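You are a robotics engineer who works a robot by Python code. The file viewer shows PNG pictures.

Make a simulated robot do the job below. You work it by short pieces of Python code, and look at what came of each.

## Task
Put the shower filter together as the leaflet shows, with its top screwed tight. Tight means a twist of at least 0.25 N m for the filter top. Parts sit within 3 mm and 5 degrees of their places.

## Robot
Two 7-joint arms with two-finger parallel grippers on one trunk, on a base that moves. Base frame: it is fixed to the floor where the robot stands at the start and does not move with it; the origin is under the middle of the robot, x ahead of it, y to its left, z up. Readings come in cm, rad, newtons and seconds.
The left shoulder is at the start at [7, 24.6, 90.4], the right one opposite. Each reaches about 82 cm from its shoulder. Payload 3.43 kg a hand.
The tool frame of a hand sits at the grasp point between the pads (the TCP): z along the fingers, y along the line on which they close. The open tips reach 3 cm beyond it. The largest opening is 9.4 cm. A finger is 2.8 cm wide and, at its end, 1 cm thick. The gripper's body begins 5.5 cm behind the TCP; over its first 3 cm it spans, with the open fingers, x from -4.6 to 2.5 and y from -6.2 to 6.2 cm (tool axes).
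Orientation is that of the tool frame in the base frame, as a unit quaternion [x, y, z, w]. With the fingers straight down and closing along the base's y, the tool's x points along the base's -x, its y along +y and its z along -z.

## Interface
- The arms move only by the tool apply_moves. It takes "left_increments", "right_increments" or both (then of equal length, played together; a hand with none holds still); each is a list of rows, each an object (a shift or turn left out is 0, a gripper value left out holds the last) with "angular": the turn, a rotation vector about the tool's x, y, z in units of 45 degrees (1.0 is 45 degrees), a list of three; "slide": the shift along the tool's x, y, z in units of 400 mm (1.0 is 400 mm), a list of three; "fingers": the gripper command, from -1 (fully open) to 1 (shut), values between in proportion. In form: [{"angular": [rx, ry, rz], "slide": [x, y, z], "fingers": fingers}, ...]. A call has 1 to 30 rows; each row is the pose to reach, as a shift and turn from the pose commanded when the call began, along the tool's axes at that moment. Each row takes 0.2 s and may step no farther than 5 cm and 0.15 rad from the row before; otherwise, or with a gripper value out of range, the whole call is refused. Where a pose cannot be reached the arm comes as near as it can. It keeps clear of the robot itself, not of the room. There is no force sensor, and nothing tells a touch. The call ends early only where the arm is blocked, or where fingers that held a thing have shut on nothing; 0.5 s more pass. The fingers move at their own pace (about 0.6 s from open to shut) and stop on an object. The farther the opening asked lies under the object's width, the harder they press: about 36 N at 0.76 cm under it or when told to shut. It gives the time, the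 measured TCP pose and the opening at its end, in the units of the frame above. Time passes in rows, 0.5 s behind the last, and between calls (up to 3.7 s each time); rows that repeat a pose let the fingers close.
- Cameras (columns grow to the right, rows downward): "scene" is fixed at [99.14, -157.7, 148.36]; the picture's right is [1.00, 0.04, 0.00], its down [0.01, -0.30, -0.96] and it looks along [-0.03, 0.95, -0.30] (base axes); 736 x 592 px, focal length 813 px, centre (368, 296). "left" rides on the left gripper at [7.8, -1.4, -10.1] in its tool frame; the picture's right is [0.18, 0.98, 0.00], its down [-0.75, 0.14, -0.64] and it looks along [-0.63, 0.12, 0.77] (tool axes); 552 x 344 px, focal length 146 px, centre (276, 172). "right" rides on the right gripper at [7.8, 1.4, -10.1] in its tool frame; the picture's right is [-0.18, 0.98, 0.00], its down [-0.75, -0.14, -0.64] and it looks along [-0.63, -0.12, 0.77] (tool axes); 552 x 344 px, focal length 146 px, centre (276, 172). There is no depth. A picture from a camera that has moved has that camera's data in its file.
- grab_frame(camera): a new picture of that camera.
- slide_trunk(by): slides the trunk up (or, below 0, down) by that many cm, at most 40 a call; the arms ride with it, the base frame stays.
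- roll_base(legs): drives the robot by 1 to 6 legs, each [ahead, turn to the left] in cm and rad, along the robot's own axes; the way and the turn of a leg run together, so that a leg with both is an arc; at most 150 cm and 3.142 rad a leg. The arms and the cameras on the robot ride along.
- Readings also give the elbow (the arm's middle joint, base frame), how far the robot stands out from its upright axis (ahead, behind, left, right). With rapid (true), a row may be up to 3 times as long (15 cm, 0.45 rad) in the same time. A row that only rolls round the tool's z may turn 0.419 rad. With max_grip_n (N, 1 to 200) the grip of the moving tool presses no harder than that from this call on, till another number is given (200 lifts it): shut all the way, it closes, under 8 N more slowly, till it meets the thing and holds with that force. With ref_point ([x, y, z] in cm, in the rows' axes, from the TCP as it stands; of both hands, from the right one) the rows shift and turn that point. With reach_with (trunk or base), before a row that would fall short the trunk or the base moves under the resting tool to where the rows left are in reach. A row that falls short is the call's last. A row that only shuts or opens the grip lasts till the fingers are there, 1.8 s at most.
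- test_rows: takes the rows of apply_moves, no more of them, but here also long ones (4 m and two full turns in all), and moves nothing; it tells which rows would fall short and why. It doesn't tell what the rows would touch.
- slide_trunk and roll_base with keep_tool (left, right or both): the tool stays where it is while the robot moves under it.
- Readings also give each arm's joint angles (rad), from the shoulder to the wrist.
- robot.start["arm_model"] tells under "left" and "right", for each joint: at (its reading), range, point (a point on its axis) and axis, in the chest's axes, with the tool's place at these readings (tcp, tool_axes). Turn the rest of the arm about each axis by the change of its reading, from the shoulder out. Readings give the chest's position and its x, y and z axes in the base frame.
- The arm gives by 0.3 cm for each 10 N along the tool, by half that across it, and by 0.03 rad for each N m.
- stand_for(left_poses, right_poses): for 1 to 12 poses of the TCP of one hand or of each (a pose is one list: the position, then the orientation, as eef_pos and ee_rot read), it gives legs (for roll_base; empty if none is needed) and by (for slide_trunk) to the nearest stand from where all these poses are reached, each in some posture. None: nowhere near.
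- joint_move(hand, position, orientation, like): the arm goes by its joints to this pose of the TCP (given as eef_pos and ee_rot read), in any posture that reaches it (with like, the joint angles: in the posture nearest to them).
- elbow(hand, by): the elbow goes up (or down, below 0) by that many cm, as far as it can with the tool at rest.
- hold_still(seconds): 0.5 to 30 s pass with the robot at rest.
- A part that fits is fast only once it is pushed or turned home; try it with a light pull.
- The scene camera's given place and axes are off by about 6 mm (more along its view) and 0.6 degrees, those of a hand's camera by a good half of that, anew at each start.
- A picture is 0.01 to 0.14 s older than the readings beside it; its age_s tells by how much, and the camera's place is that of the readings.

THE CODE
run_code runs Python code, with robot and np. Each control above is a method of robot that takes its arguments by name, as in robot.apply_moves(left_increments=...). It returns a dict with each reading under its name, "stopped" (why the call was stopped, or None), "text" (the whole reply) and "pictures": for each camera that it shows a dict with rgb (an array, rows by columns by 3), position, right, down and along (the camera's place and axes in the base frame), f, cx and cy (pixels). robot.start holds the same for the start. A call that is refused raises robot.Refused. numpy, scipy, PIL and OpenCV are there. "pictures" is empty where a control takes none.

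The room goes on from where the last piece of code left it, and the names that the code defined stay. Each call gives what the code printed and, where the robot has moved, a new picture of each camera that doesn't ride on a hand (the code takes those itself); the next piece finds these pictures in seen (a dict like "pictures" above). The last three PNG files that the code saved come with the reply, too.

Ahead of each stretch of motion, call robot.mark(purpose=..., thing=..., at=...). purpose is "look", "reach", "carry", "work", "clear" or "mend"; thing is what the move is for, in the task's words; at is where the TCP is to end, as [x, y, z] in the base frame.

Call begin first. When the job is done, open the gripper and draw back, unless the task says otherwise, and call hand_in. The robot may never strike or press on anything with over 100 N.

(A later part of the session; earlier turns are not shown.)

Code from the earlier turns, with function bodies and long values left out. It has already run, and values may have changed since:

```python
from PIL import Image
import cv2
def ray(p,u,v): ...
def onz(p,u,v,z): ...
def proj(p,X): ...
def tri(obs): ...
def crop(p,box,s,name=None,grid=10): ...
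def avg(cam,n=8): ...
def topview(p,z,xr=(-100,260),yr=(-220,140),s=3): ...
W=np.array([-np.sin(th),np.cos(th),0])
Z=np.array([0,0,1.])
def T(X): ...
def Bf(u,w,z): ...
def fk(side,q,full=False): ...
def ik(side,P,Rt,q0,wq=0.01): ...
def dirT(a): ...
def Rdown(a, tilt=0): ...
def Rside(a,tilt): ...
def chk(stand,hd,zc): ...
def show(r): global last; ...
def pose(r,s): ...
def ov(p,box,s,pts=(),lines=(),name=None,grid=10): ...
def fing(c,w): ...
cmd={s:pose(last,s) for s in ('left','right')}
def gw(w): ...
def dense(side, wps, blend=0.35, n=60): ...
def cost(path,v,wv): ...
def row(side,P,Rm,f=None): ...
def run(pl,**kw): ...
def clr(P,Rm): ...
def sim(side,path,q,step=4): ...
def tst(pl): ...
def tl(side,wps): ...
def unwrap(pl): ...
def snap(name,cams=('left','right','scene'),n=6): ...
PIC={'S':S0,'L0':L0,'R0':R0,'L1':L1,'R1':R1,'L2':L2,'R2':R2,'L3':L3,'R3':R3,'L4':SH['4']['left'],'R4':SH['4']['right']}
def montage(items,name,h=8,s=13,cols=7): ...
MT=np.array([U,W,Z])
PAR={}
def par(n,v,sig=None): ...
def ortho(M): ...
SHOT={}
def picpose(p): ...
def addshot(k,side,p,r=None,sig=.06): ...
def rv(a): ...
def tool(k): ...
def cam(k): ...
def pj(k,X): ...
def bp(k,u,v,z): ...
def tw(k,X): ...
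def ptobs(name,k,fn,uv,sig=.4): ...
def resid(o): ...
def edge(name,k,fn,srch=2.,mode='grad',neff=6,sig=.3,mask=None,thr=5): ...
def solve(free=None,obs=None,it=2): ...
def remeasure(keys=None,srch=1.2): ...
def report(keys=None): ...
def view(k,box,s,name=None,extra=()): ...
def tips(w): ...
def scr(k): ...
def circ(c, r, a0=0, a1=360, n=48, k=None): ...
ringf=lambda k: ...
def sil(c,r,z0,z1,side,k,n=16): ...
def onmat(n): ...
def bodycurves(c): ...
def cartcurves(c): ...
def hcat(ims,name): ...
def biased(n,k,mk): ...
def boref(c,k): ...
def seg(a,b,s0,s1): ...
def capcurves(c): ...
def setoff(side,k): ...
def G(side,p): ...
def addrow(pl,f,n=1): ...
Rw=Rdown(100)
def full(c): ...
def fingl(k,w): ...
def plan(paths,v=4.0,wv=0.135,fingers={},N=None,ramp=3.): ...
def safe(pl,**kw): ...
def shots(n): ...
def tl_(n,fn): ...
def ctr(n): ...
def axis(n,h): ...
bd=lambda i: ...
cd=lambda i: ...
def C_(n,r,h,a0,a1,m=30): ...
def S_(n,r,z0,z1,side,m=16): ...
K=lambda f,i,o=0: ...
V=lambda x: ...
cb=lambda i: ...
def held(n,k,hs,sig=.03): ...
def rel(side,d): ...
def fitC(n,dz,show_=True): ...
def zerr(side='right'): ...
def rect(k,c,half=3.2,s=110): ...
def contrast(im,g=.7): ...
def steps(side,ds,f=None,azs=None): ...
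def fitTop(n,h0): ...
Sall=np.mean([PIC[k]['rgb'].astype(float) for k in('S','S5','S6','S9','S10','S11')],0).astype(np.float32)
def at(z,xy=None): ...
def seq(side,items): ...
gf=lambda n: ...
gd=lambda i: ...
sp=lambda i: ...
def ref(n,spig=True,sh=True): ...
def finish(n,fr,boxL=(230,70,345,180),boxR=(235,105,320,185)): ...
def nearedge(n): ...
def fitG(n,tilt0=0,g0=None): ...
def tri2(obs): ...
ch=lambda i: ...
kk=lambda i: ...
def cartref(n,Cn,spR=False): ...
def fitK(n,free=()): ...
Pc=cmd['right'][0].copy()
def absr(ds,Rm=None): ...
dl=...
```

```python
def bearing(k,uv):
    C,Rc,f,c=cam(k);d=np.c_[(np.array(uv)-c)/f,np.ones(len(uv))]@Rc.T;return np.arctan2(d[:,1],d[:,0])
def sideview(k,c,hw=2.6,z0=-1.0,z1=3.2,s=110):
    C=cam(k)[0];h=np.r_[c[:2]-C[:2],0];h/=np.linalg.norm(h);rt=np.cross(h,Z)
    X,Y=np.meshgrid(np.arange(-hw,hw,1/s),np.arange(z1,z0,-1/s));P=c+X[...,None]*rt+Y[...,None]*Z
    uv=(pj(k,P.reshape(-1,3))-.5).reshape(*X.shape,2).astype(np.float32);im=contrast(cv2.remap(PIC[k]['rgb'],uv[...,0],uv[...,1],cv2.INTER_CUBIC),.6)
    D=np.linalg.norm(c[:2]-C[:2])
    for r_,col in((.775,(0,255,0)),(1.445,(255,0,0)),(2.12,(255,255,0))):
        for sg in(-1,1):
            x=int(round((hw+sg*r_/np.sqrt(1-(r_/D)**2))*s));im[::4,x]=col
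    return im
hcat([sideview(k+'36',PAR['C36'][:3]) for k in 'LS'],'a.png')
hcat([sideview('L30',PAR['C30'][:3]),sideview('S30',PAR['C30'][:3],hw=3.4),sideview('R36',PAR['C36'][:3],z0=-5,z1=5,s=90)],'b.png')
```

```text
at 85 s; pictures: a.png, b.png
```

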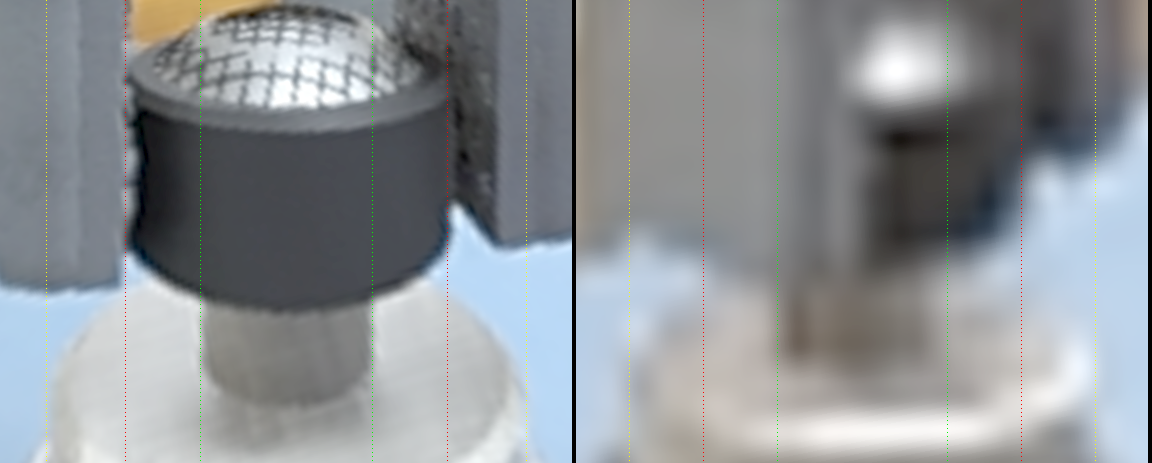

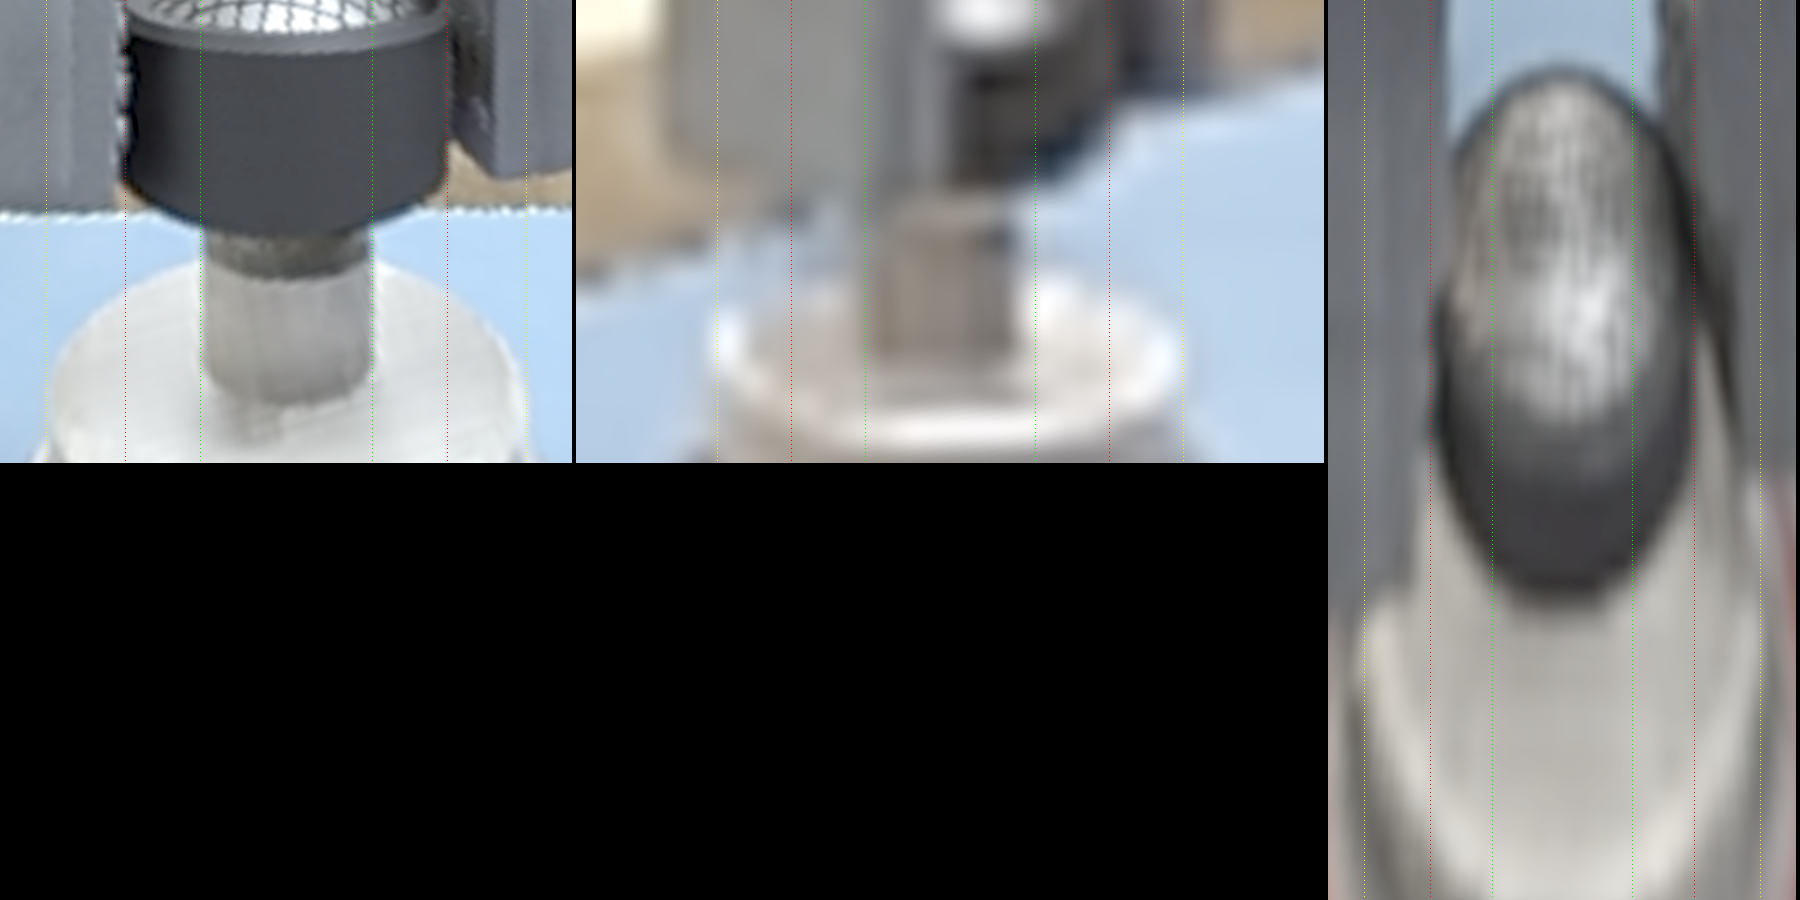

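```python
r=run(absr([(-.19,-.35,.27),(-.25,-.33,.27),(-.25,-.22,.27),(-.21,-.12,.25),(-.19,-.06,.25)]))
d=snap('37');dl=fitK('37')
if dl[2]>-.07:
    r=run(absr([(-.19,-.02,.25),(-.19,.02,.25),(-.19,.05,.25)]))
    d=snap('38');dl=fitK('38')
```

```text
t 86.4 stopped None
 chest T [ 74.562 -32.832 100.42 ] hd 116.35 odo [150.07, -12.9, 2.708] out [59.8, 27.2, 31.1, 45.4]
  left [63.134 20.689 82.95 ] w 5.9 q [2.033, -0.215, 0.843, 1.735, 0.014, 1.365, 1.981] elb [ 45. -11. 111.]
  right [62.884 21.899 92.   ] w 2.87 q [1.838, 0.6, 1.51, 1.511, 1.091, 2.056, -2.63] elb [ 95.  13. 107.]
  err left [-0.008 -0.156 -0.085] [-0.002  0.001 -0.004]
  err right [-0.076 -0.091  0.26 ] [-0.001 -0.004  0.001]
spb@L37 n30 m0.11 s0.12; far1@L37 n30 m-0.03 s0.16; far2@L37 n24 m0.25 s0.47; chn@L37 n30 m-0.07 s0.27; chn@R37 n30 m0.01 s0.19; Kb@L37 n30 m0.06 s0.22; Kb@R37 n30 m-0.05 s0.15; Kt@L37 n30 m-0.07 s0.37; Kt@R37 n30 m-0.01 s0.11; 
cap bottom - spigot top [-0.126 -0.131  0.027] tilt [0.001 0.004] in tool [ 0.162 -0.008  3.228] ch [ 2.132 -0.135] kk [1.445 1.357 1.46 ] tcp [62.83  21.897 91.984] cart [62.976 21.891 87.538  0.006 -0.007]
t 87.3 stopped None
 chest T [ 74.562 -32.832 100.42 ] hd 116.34 odo [150.06, -12.9, 2.708] out [60.0, 27.2, 31.1, 45.3]
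  left [63.126 20.695 82.95 ] w 5.9 q [2.033, -0.215, 0.843, 1.735, 0.014, 1.365, 1.981] elb [ 45. -11. 111.]
  right [62.912 22.158 92.02 ] w 2.87 q [1.838, 0.597, 1.508, 1.503, 1.091, 2.056, -2.635] elb [ 95.  12. 107.]
  err left [-0.016 -0.149 -0.085] [-0.002  0.001 -0.004]
  err right [-0.048  0.058  0.28 ] [ 0.001 -0.003  0.003]
spb@L38 n27 m0.12 s0.22; far1@L38 n30 m-0.02 s0.12; far2@L38 n23 m0.14 s0.38; chn@L38 n30 m-0.08 s0.26; chn@R38 n29 m0.01 s0.36; Kb@L38 n30 m0.08 s0.24; Kb@R38 n30 m-0.04 s0.14; Kt@L38 n30 m-0.14 s0.27; Kt@R38 n30 m0.05 s0.11; 
cap bottom - spigot top [-0.125  0.066  0.01 ] tilt [0.002 0.004] in tool [ 0.157 -0.009  3.238] ch [ 2.132 -0.135] kk [1.445 1.357 1.46 ] tcp [62.808 22.107 91.994] cart [62.961 21.906 87.556  0.006 -0.006]
at 87 s; pictures: scene, a.png
```

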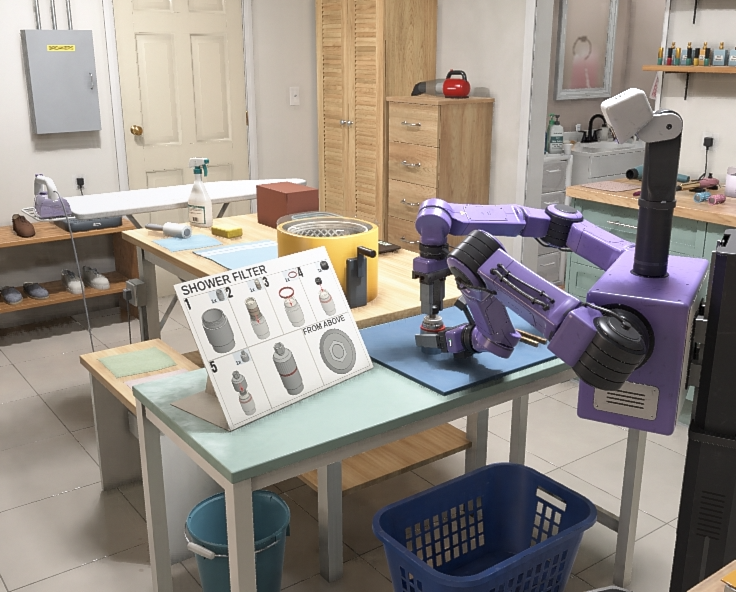

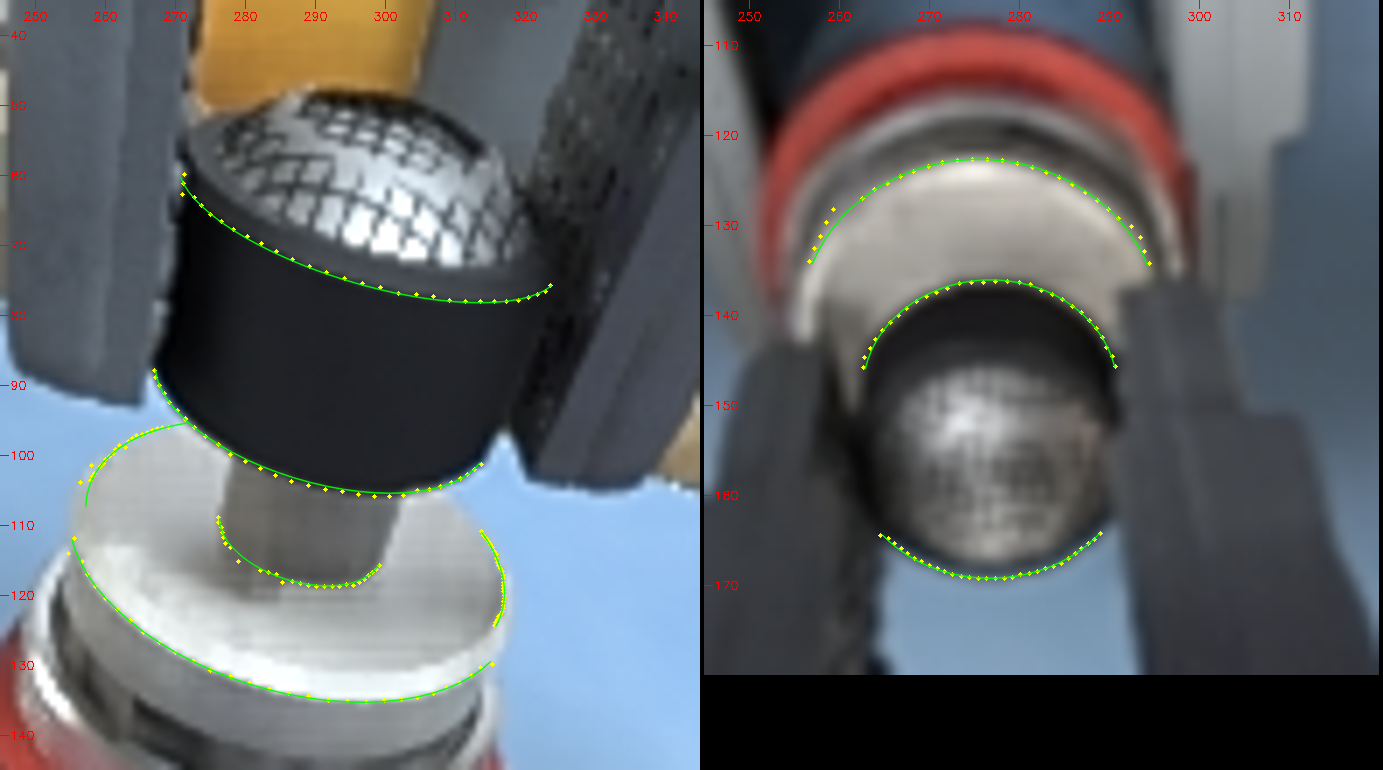

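```python
def tipped(d_,deg,lever=3.25,ax=None):
    Q=rv(-W*np.radians(deg)) if ax is None else rv(ax*np.radians(deg));piv=Pc+MT.T@np.array(d_)-lever*Z
    return (piv+Q@(lever*Z),Q@Rw,1)
r=run(seq('right',[tipped((-.24,-.05,.27),3.5),tipped((-.26,-.13,.25),7),tipped((-.19,-.15,.22),7),tipped((-.12,-.15,.2),7),tipped((-.06,-.13,.18),7),tipped((0,-.13,.16),7)]))
def fitK(n,t0=0):
    shots(n);L,Rr='L'+n,'R'+n;Cn,Kn='C'+n,'K'+n
    PAR['sh_'+L]=np.r_[tool('L17')[0]-SHOT[L][1],PAR['sh_L17'][3:]]
    par(Cn,PAR['C17'],[.1,.1,.05,.005,.005])
    for k in(L,Rr): edge('chn',k,C_(Cn,K(ch,0),K(ch,1),-65,65),1.8)
    az_=-tool(Rr)[1][:,2]
    par(Kn,np.r_[tw(Rr,[.15,-.01,3.25])[0],az_[0],az_[1]],[.3,.3,.1,.01,.01])
    if PAR[Kn][2]>88.4: edge('spb',L,C_(Cn,K(sp,0),V(0),-80,80),1.5,neff=4)
    for k in(L,Rr): edge('Kb',k,C_(Kn,K(kk,0,-.02),V(0),-75,75),3)
    solve([Kn],['Kb@'+L,'Kb@'+Rr],1)
    edge('Kt',L,C_(Kn,K(kk,0),K(kk,1),-70,70),2,neff=4,thr=3);edge('Kt',Rr,C_(Kn,K(kk,0,-.02),K(kk,2),125,235),2,neff=4)
    sd=finish(n,[Cn,Kn,'sh_'+L,'sh_'+Rr],(245,35,345,145),(245,105,320,180))
    dlt=axis(Kn,0)-axis(Cn,sp(1));P,Rt=tool(Rr)
    print('cap bottom - spigot top',dlt,'tilt',PAR[Kn][3:],'in tool',Rt.T@(PAR[Kn][:3]-P),'tcp',P,'cart',PAR[Cn]);return dlt
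d=snap('39');dl=fitK('39')
```

```text
t 88.6 stopped None
 chest T [ 74.542 -32.841 100.42 ] hd 116.35 odo [150.06, -12.9, 2.708] out [60.9, 27.2, 31.1, 43.4]
  left [63.135 20.675 82.95 ] w 5.9 q [2.033, -0.216, 0.841, 1.735, 0.014, 1.367, 1.979] elb [ 46. -11. 111.]
  right [62.711 21.922 92.11 ] w 2.87 q [1.894, 0.51, 1.421, 1.428, 1.072, 2.15, -2.7] elb [ 93.  12. 109.]
  err left [-0.007 -0.17  -0.085] [ 0.001  0.005 -0.003]
  err right [-0.043  0.002  0.484] [-0.007 -0.01   0.001]
chn@L39 n29 m-0.02 s0.37; chn@R39 n30 m0.05 s0.27; spb@L39 n30 m0.01 s0.16; Kb@L39 n30 m0.20 s0.24; Kb@R39 n30 m-0.08 s0.13; Kt@L39 n29 m-0.06 s0.22; Kt@R39 n30 m0.04 s0.12; 
cap bottom - spigot top [-0.132  0.061  0.076] tilt [-0.113 -0.004] in tool [ 0.149 -0.01   3.255] tcp [62.576 21.983 92.053] cart [63.106 21.811 87.556  0.006 -0.007]
at 89 s; pictures: scene, a.png
```

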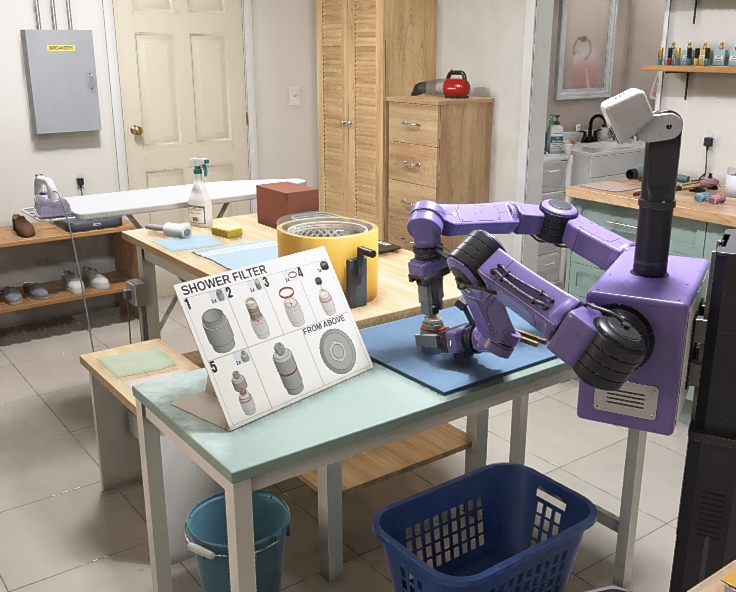

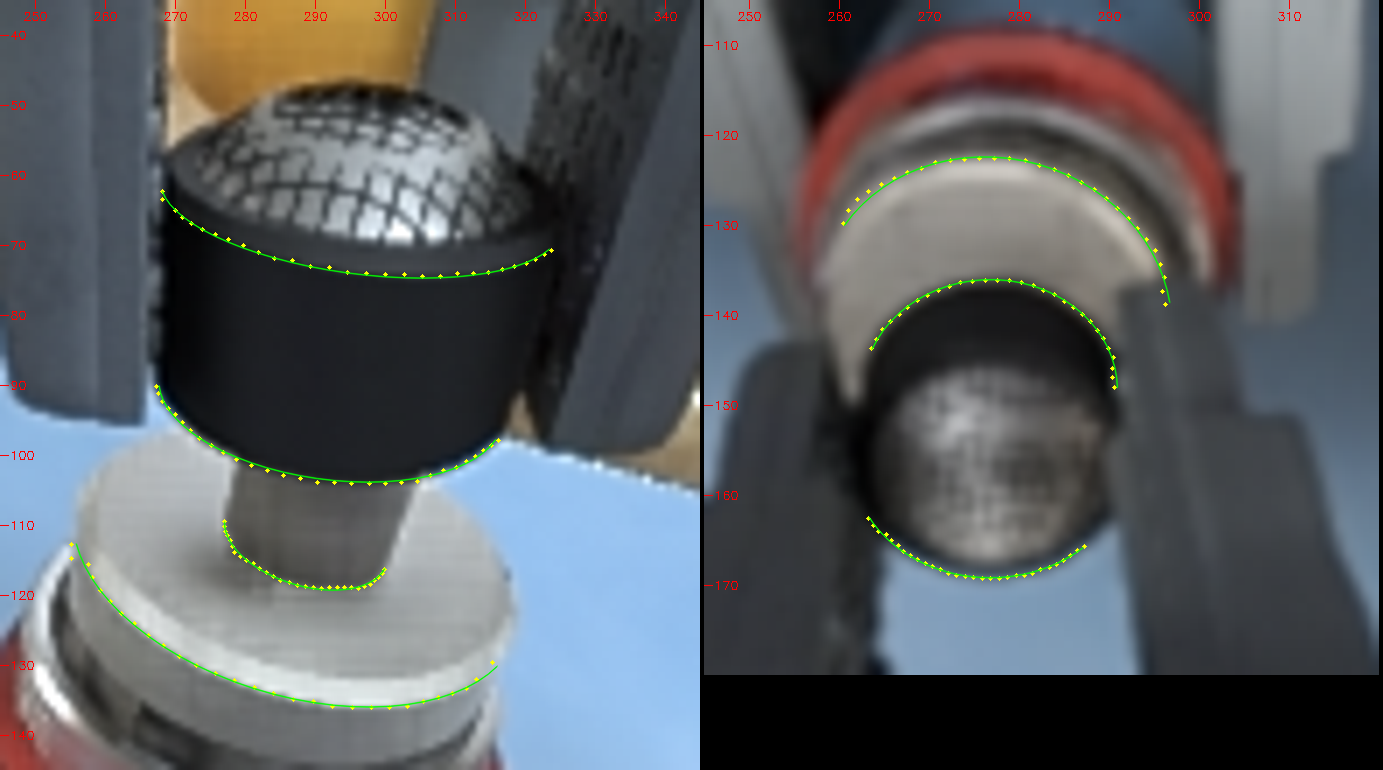

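```python
r=run(seq('right',[tipped((-.04,-.15,.48),7),tipped((-.05,-.21,.5),7),tipped((-.05,-.27,.45),7),tipped((-.04,-.3,.38),7)]))
d=snap('40');dl=fitK('40')
```

```text
t 89.7 stopped None
 chest T [ 74.559 -32.804 100.42 ] hd 116.34 odo [150.07, -12.9, 2.708] out [60.9, 27.2, 31.1, 43.3]
  left [63.135 20.675 82.95 ] w 5.9 q [2.033, -0.215, 0.841, 1.737, 0.012, 1.368, 1.981] elb [ 45. -11. 111.]
  right [62.573 21.878 92.05 ] w 2.87 q [1.895, 0.508, 1.419, 1.428, 1.073, 2.154, -2.7] elb [ 92.  12. 109.]
  err left [-0.007 -0.17  -0.085] [ 0.003  0.002 -0.004]
  err right [-0.141  0.128  0.204] [-0.004 -0.007  0.003]
chn@L40 n29 m-0.02 s0.28; chn@R40 n30 m0.07 s0.32; spb@L40 n30 m-0.01 s0.13; Kb@L40 n30 m0.17 s0.28; Kb@R40 n30 m-0.05 s0.12; Kt@L40 n29 m-0.08 s0.26; Kt@R40 n30 m-0.02 s0.13; 
cap bottom - spigot top [-0.089  0.027  0.085] tilt [-0.116 -0.001] in tool [ 0.151 -0.012  3.247] tcp [62.537 21.899 92.031] cart [63.037 21.753 87.535  0.006 -0.007]
at 90 s; pictures: scene, a.png
```

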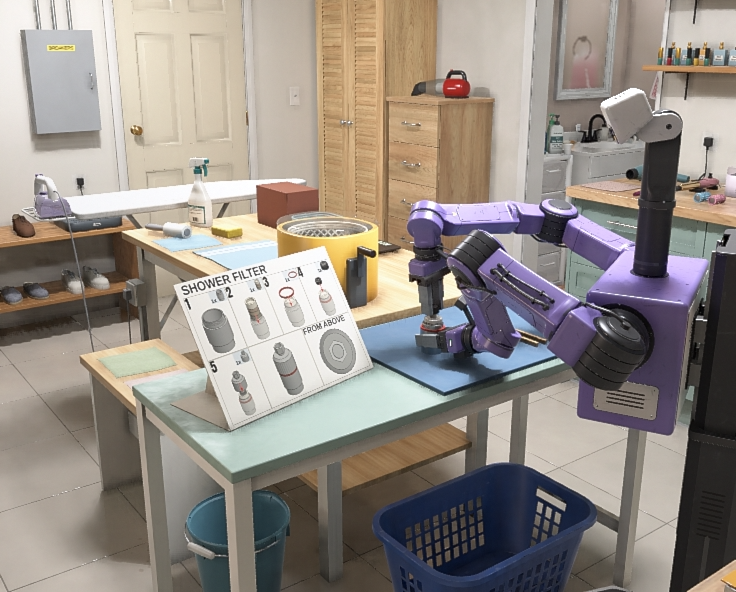

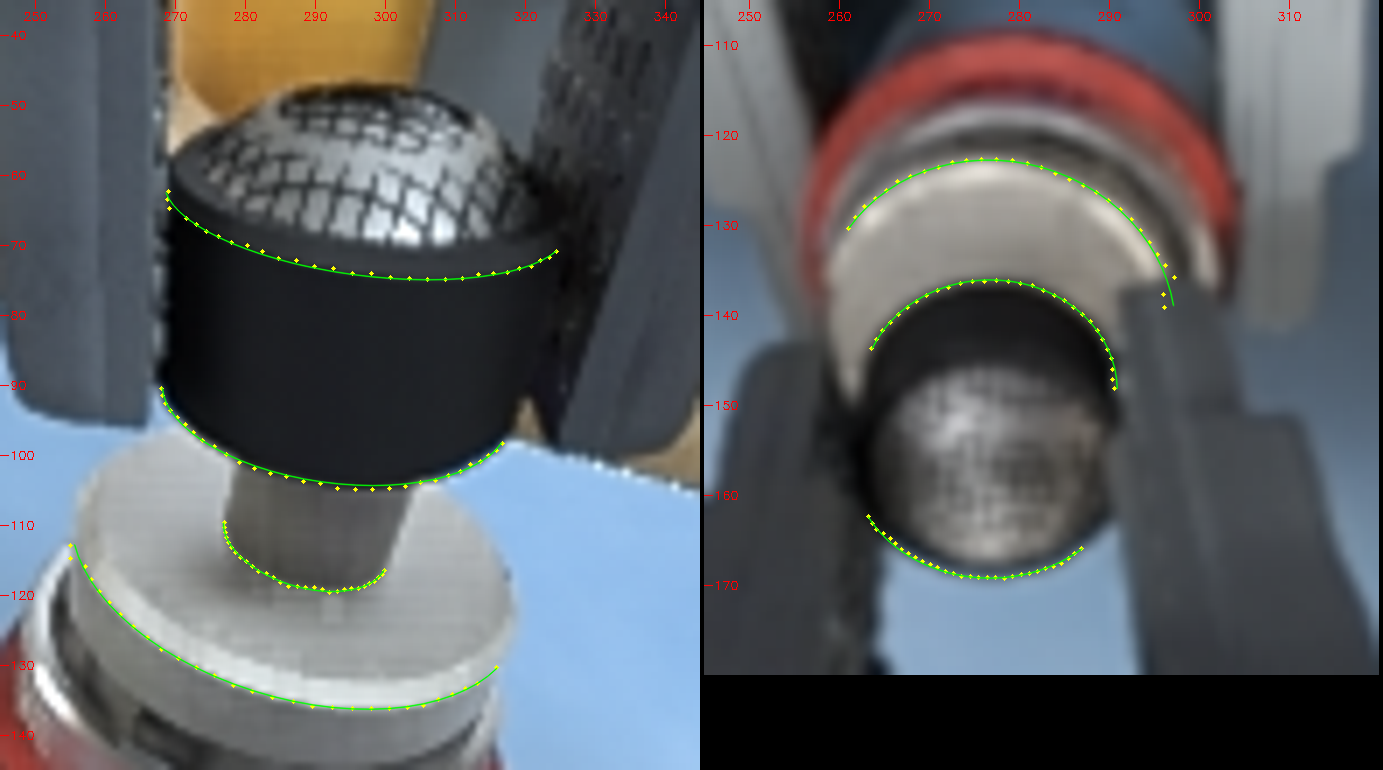

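```python
r=run(seq('right',[tipped((-.07,-.34,.38),7),tipped((-.09,-.38,.38),7)]))
d=snap('41');dl=fitK('41')
if dl[2]>.05:
    r=run(seq('right',[tipped((-.09,-.42,.38),7),tipped((-.09,-.46,.38),7)]))
    d=snap('42');dl=fitK('42')
```

```text
t 90.1 stopped None
 chest T [ 74.553 -32.812 100.42 ] hd 116.34 odo [150.06, -12.9, 2.708] out [60.8, 27.2, 31.1, 43.3]
  left [63.137 20.661 82.95 ] w 5.9 q [2.033, -0.215, 0.841, 1.737, 0.012, 1.368, 1.981] elb [ 45. -11. 111.]
  right [62.556 21.841 92.05 ] w 2.87 q [1.895, 0.508, 1.419, 1.431, 1.072, 2.154, -2.697] elb [ 92.  12. 109.]
  err left [-0.005 -0.184 -0.085] [ 0.001  0.004 -0.005]
  err right [-0.108  0.171  0.204] [-0.004 -0.007  0.003]
chn@L41 n29 m-0.04 s0.28; chn@R41 n30 m0.06 s0.31; spb@L41 n30 m-0.06 s0.22; Kb@L41 n30 m0.09 s0.23; Kb@R41 n30 m-0.10 s0.13; Kt@L41 n29 m-0.12 s0.18; Kt@R41 n30 m-0.02 s0.12; 
cap bottom - spigot top [-0.089 -0.009  0.095] tilt [-0.115 -0.001] in tool [ 0.158 -0.01   3.238] tcp [62.523 21.86  92.025] cart [63.022 21.742 87.528  0.005 -0.007]
t 90.7 stopped None
 chest T [ 74.561 -32.818 100.42 ] hd 116.35 odo [150.06, -12.9, 2.708] out [60.7, 27.2, 31.1, 43.4]
  left [63.145 20.654 82.96 ] w 5.9 q [2.033, -0.216, 0.841, 1.737, 0.012, 1.368, 1.981] elb [ 45. -11. 111.]
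  right [62.628 21.771 92.1  ] w 2.87 q [1.895, 0.511, 1.421, 1.436, 1.072, 2.152, -2.693] elb [ 92.  12. 109.]
  err left [ 0.003 -0.19  -0.075] [ 0.002  0.002 -0.003]
  err right [-0.036  0.181  0.254] [-0.003 -0.01   0.003]
chn@L42 n29 m-0.04 s0.29; chn@R42 n29 m0.09 s0.28; spb@L42 n30 m-0.08 s0.19; Kb@L42 n30 m0.25 s0.25; Kb@R42 n30 m-0.07 s0.12; Kt@L42 n29 m-0.15 s0.23; Kt@R42 n30 m0.05 s0.12; 
cap bottom - spigot top [-0.062 -0.102  0.109] tilt [-0.115 -0.003] in tool [ 0.143 -0.014  3.268] tcp [62.563 21.783 92.094] cart [63.039 21.783 87.553  0.005 -0.008]
at 91 s; pictures: scene, a.png
```

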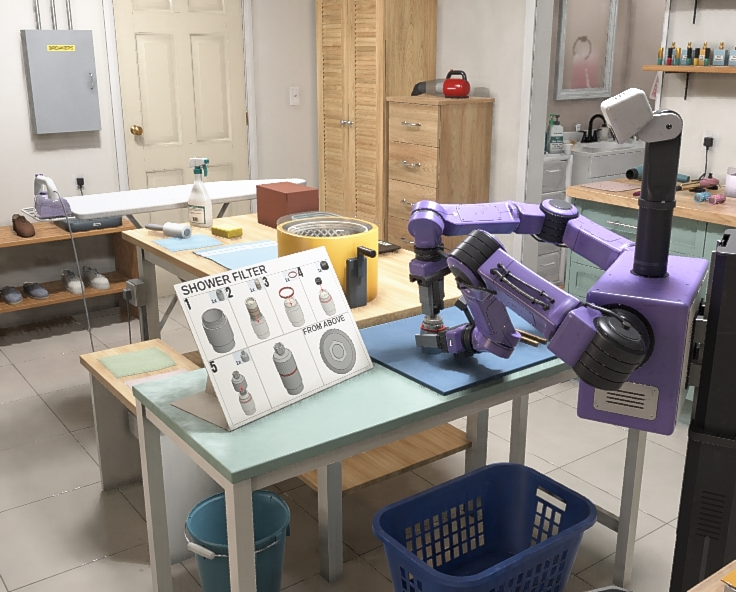

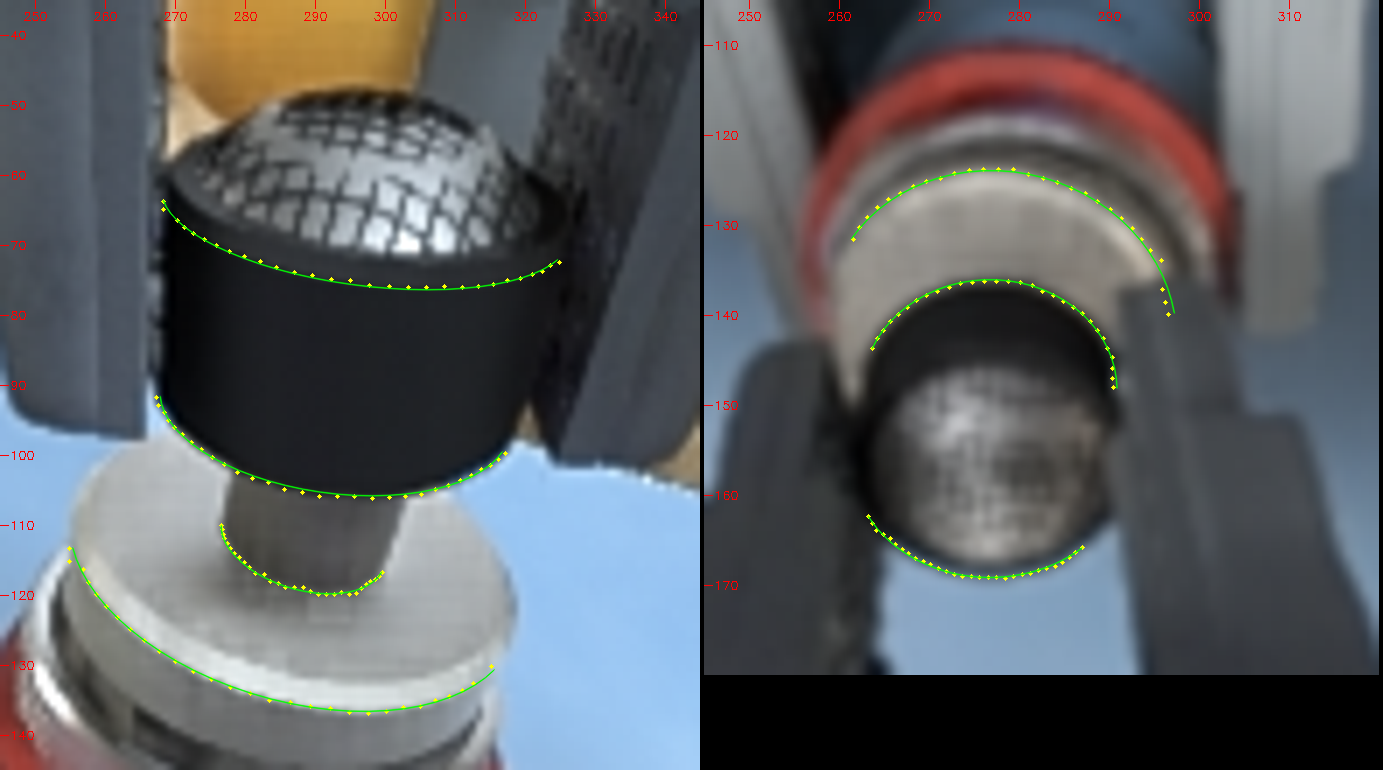

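```python
def leafview(k,box,img=None,s=3):
    o=PAR['leafTL'];ex=(PAR['leafTR']-o)/1600;ey=(PAR['leafBR']-PAR['leafTR'])/1150
    X,Y=np.meshgrid(np.arange(box[0],box[2],1/s),np.arange(box[1],box[3],1/s));P=o+X[...,None]*ex+Y[...,None]*ey
    uv=(pj(k,P.reshape(-1,3))-.5).reshape(*X.shape,2).astype(np.float32)
    return contrast(np.clip(cv2.remap(PIC[k]['rgb'].astype(np.float32) if img is None else img,uv[...,0],uv[...,1],cv2.INTER_CUBIC),0,255),.75)
hcat([leafview('S',(1270,100,1590,520),Sall,2.4),leafview('L3',(1270,100,1590,520),None,2.4)],'a.png')
hcat([leafview('S',(130,820,340,1120),Sall,3),leafview('L3',(130,820,340,1120),None,3),leafview('R3',(130,820,340,1120),None,3)],'b.png')
Image.fromarray(contrast(Sall.astype(np.uint8),.6)).crop((305,255,340,305)).resize((700,1000),Image.NEAREST).save('c.png')
```

```text
at 91 s; pictures: a.png, b.png, c.png
```

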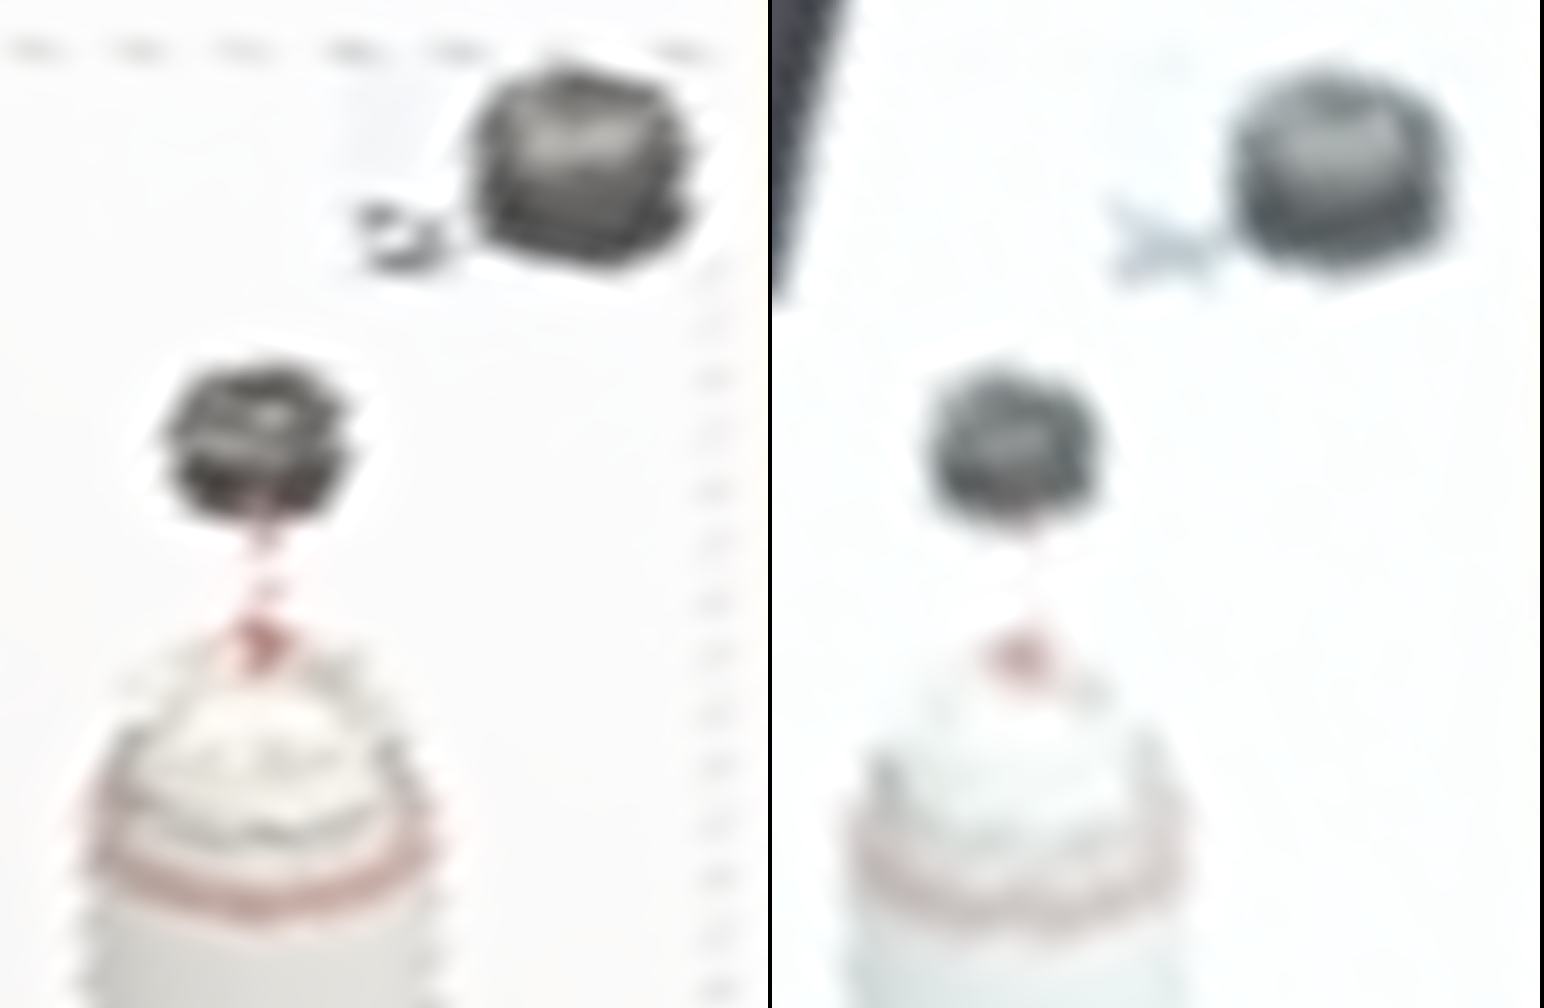

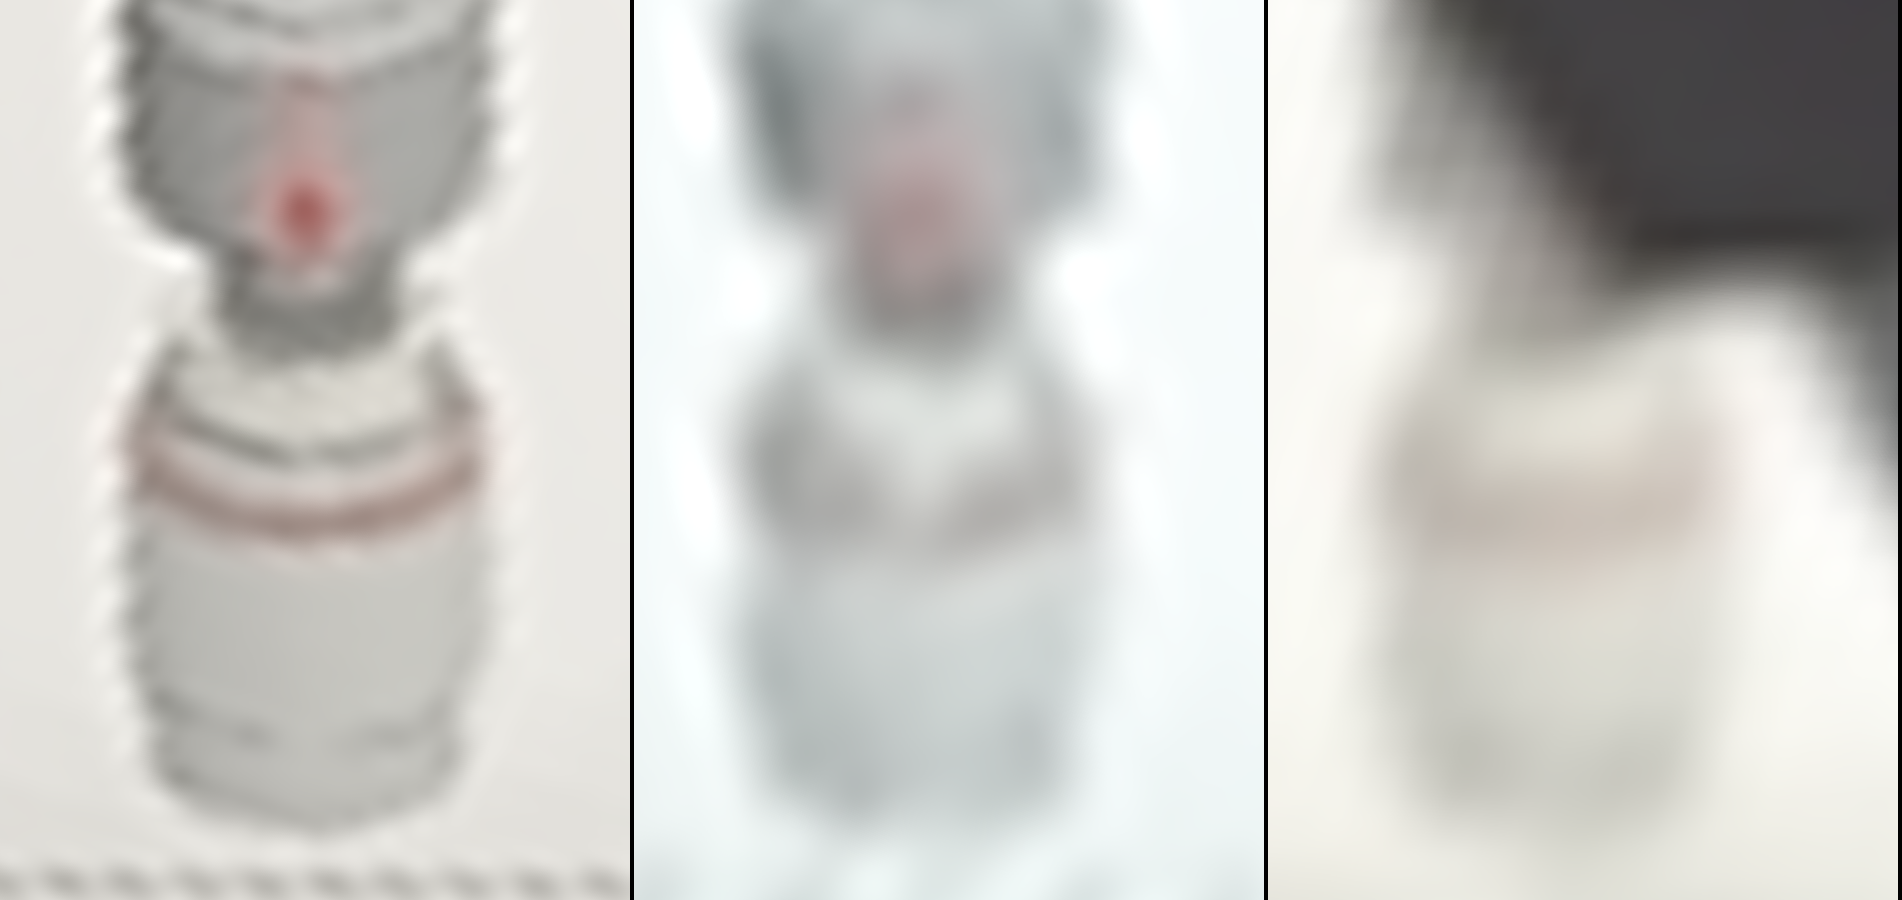

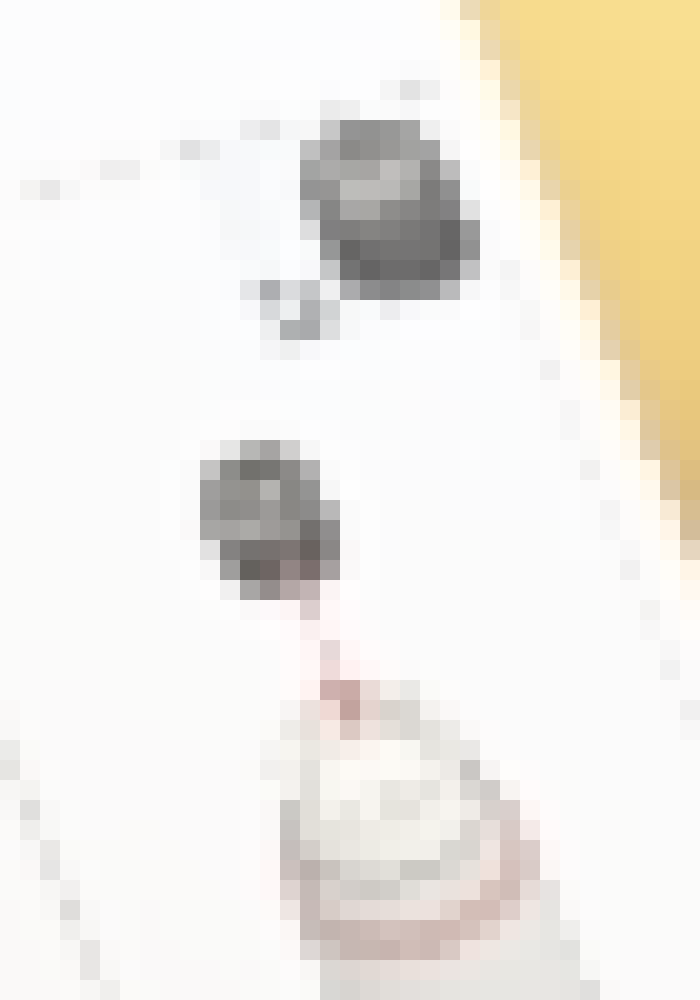

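```python
robot.mark(purpose='mend',thing='black mesh cap: centre it on the spigot',at=list(at(92.2)))
r=run(seq('right',[tipped((-.08,-.3,.8),3.5),tipped((-.07,-.08,.72),0)]),max_grip_n=200)
d=snap('43');dl=fitK('43')
```

```text
t 91.7 stopped None
 chest T [ 74.551 -32.797 100.42 ] hd 116.35 odo [150.07, -12.9, 2.708] out [59.9, 27.2, 31.1, 45.4]
  left [63.134 20.689 82.95 ] w 5.9 q [2.033, -0.215, 0.843, 1.737, 0.012, 1.367, 1.981] elb [ 45. -11. 111.]
  right [63.006 22.019 92.31 ] w 2.82 q [1.85, 0.6, 1.499, 1.508, 1.101, 2.056, -2.637] elb [ 95.  13. 107.]
  err left [-0.008 -0.156 -0.085] [-0.001  0.004 -0.004]
  err right [-0.074  0.049  0.1  ] [ 0.001 -0.003  0.003]
chn@L43 n30 m-0.02 s0.28; chn@R43 n30 m0.03 s0.30; spb@L43 n30 m0.01 s0.11; Kb@L43 n22 m0.09 s0.20; Kb@R43 n30 m-0.04 s0.12; Kt@L43 n30 m-0.10 s0.28; Kt@R43 n30 m0.09 s0.11; 
cap bottom - spigot top [0.007 0.058 0.268] tilt [-0.001  0.   ] in tool [ 0.143 -0.011  3.264] tcp [62.952 22.032 92.282] cart [62.977 21.852 87.56   0.005 -0.006]
at 92 s; pictures: scene, a.png
```

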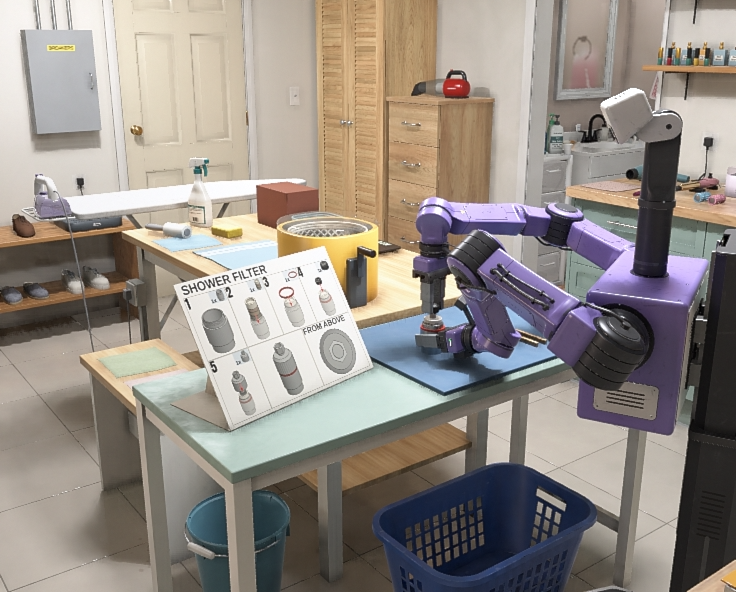

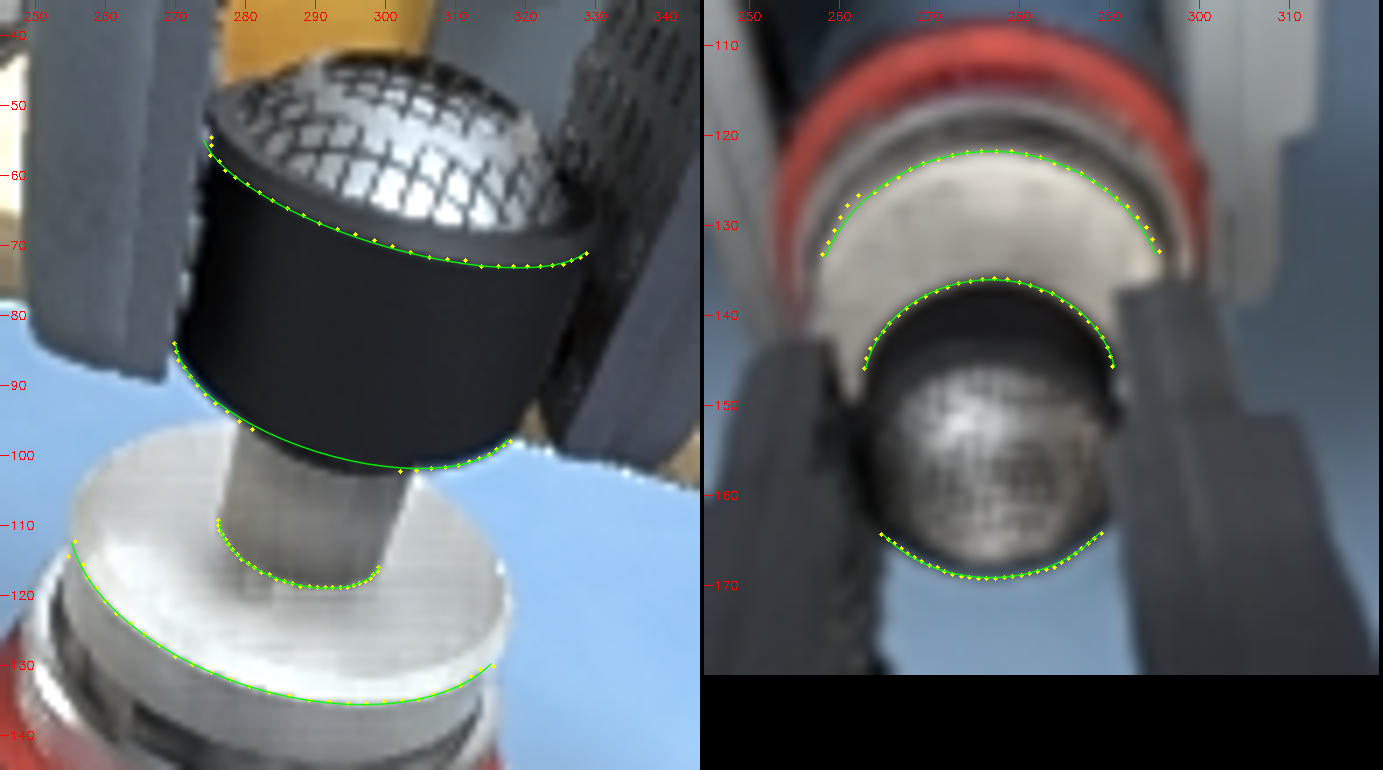

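```python
robot.mark(purpose='work',thing='black mesh cap: press it home',at=list(at(90.8)))
r=run(absr([(-.08,-.15,.5),(-.08,-.16,.25),(-.07,-.15,-.05),(-.06,-.13,-.4),(-.05,-.12,-.7)]))
d=snap('44');dl=fitK('44')
```

```text
t 93.0 stopped None
 chest T [ 74.478 -33.033 100.55 ] hd 116.34 odo [150.06, -12.9, 2.708] out [59.5, 27.2, 31.1, 45.5]
  left [63.121 20.673 82.95 ] w 5.9 q [2.03, -0.215, 0.841, 1.731, 0.012, 1.365, 1.983] elb [ 45. -10. 111.]
  right [63.075 21.785 91.94 ] w 2.82 q [1.826, 0.607, 1.524, 1.522, 1.073, 2.058, -2.63] elb [ 95.  13. 107.]
  err left [-0.021 -0.171 -0.085] [ 0.002  0.003 -0.005]
  err right [-0.025 -0.145  1.15 ] [-0.002 -0.01   0.001]
chn@L44 n30 m-0.09 s0.28; chn@R44 n30 m0.08 s0.30; spb@L44 n30 m0.07 s0.17; Kb@L44 n30 m0.09 s0.19; Kb@R44 n30 m-0.05 s0.13; Kt@L44 n30 m-0.11 s0.29; Kt@R44 n30 m0.05 s0.12; 
cap bottom - spigot top [ 0.063 -0.052  0.008] tilt [ 0.005 -0.007] in tool [ 0.146 -0.013  3.251] tcp [63.011 21.863 91.991] cart [62.966 21.813 87.541  0.005 -0.006]
at 93 s; pictures: scene, a.png
```

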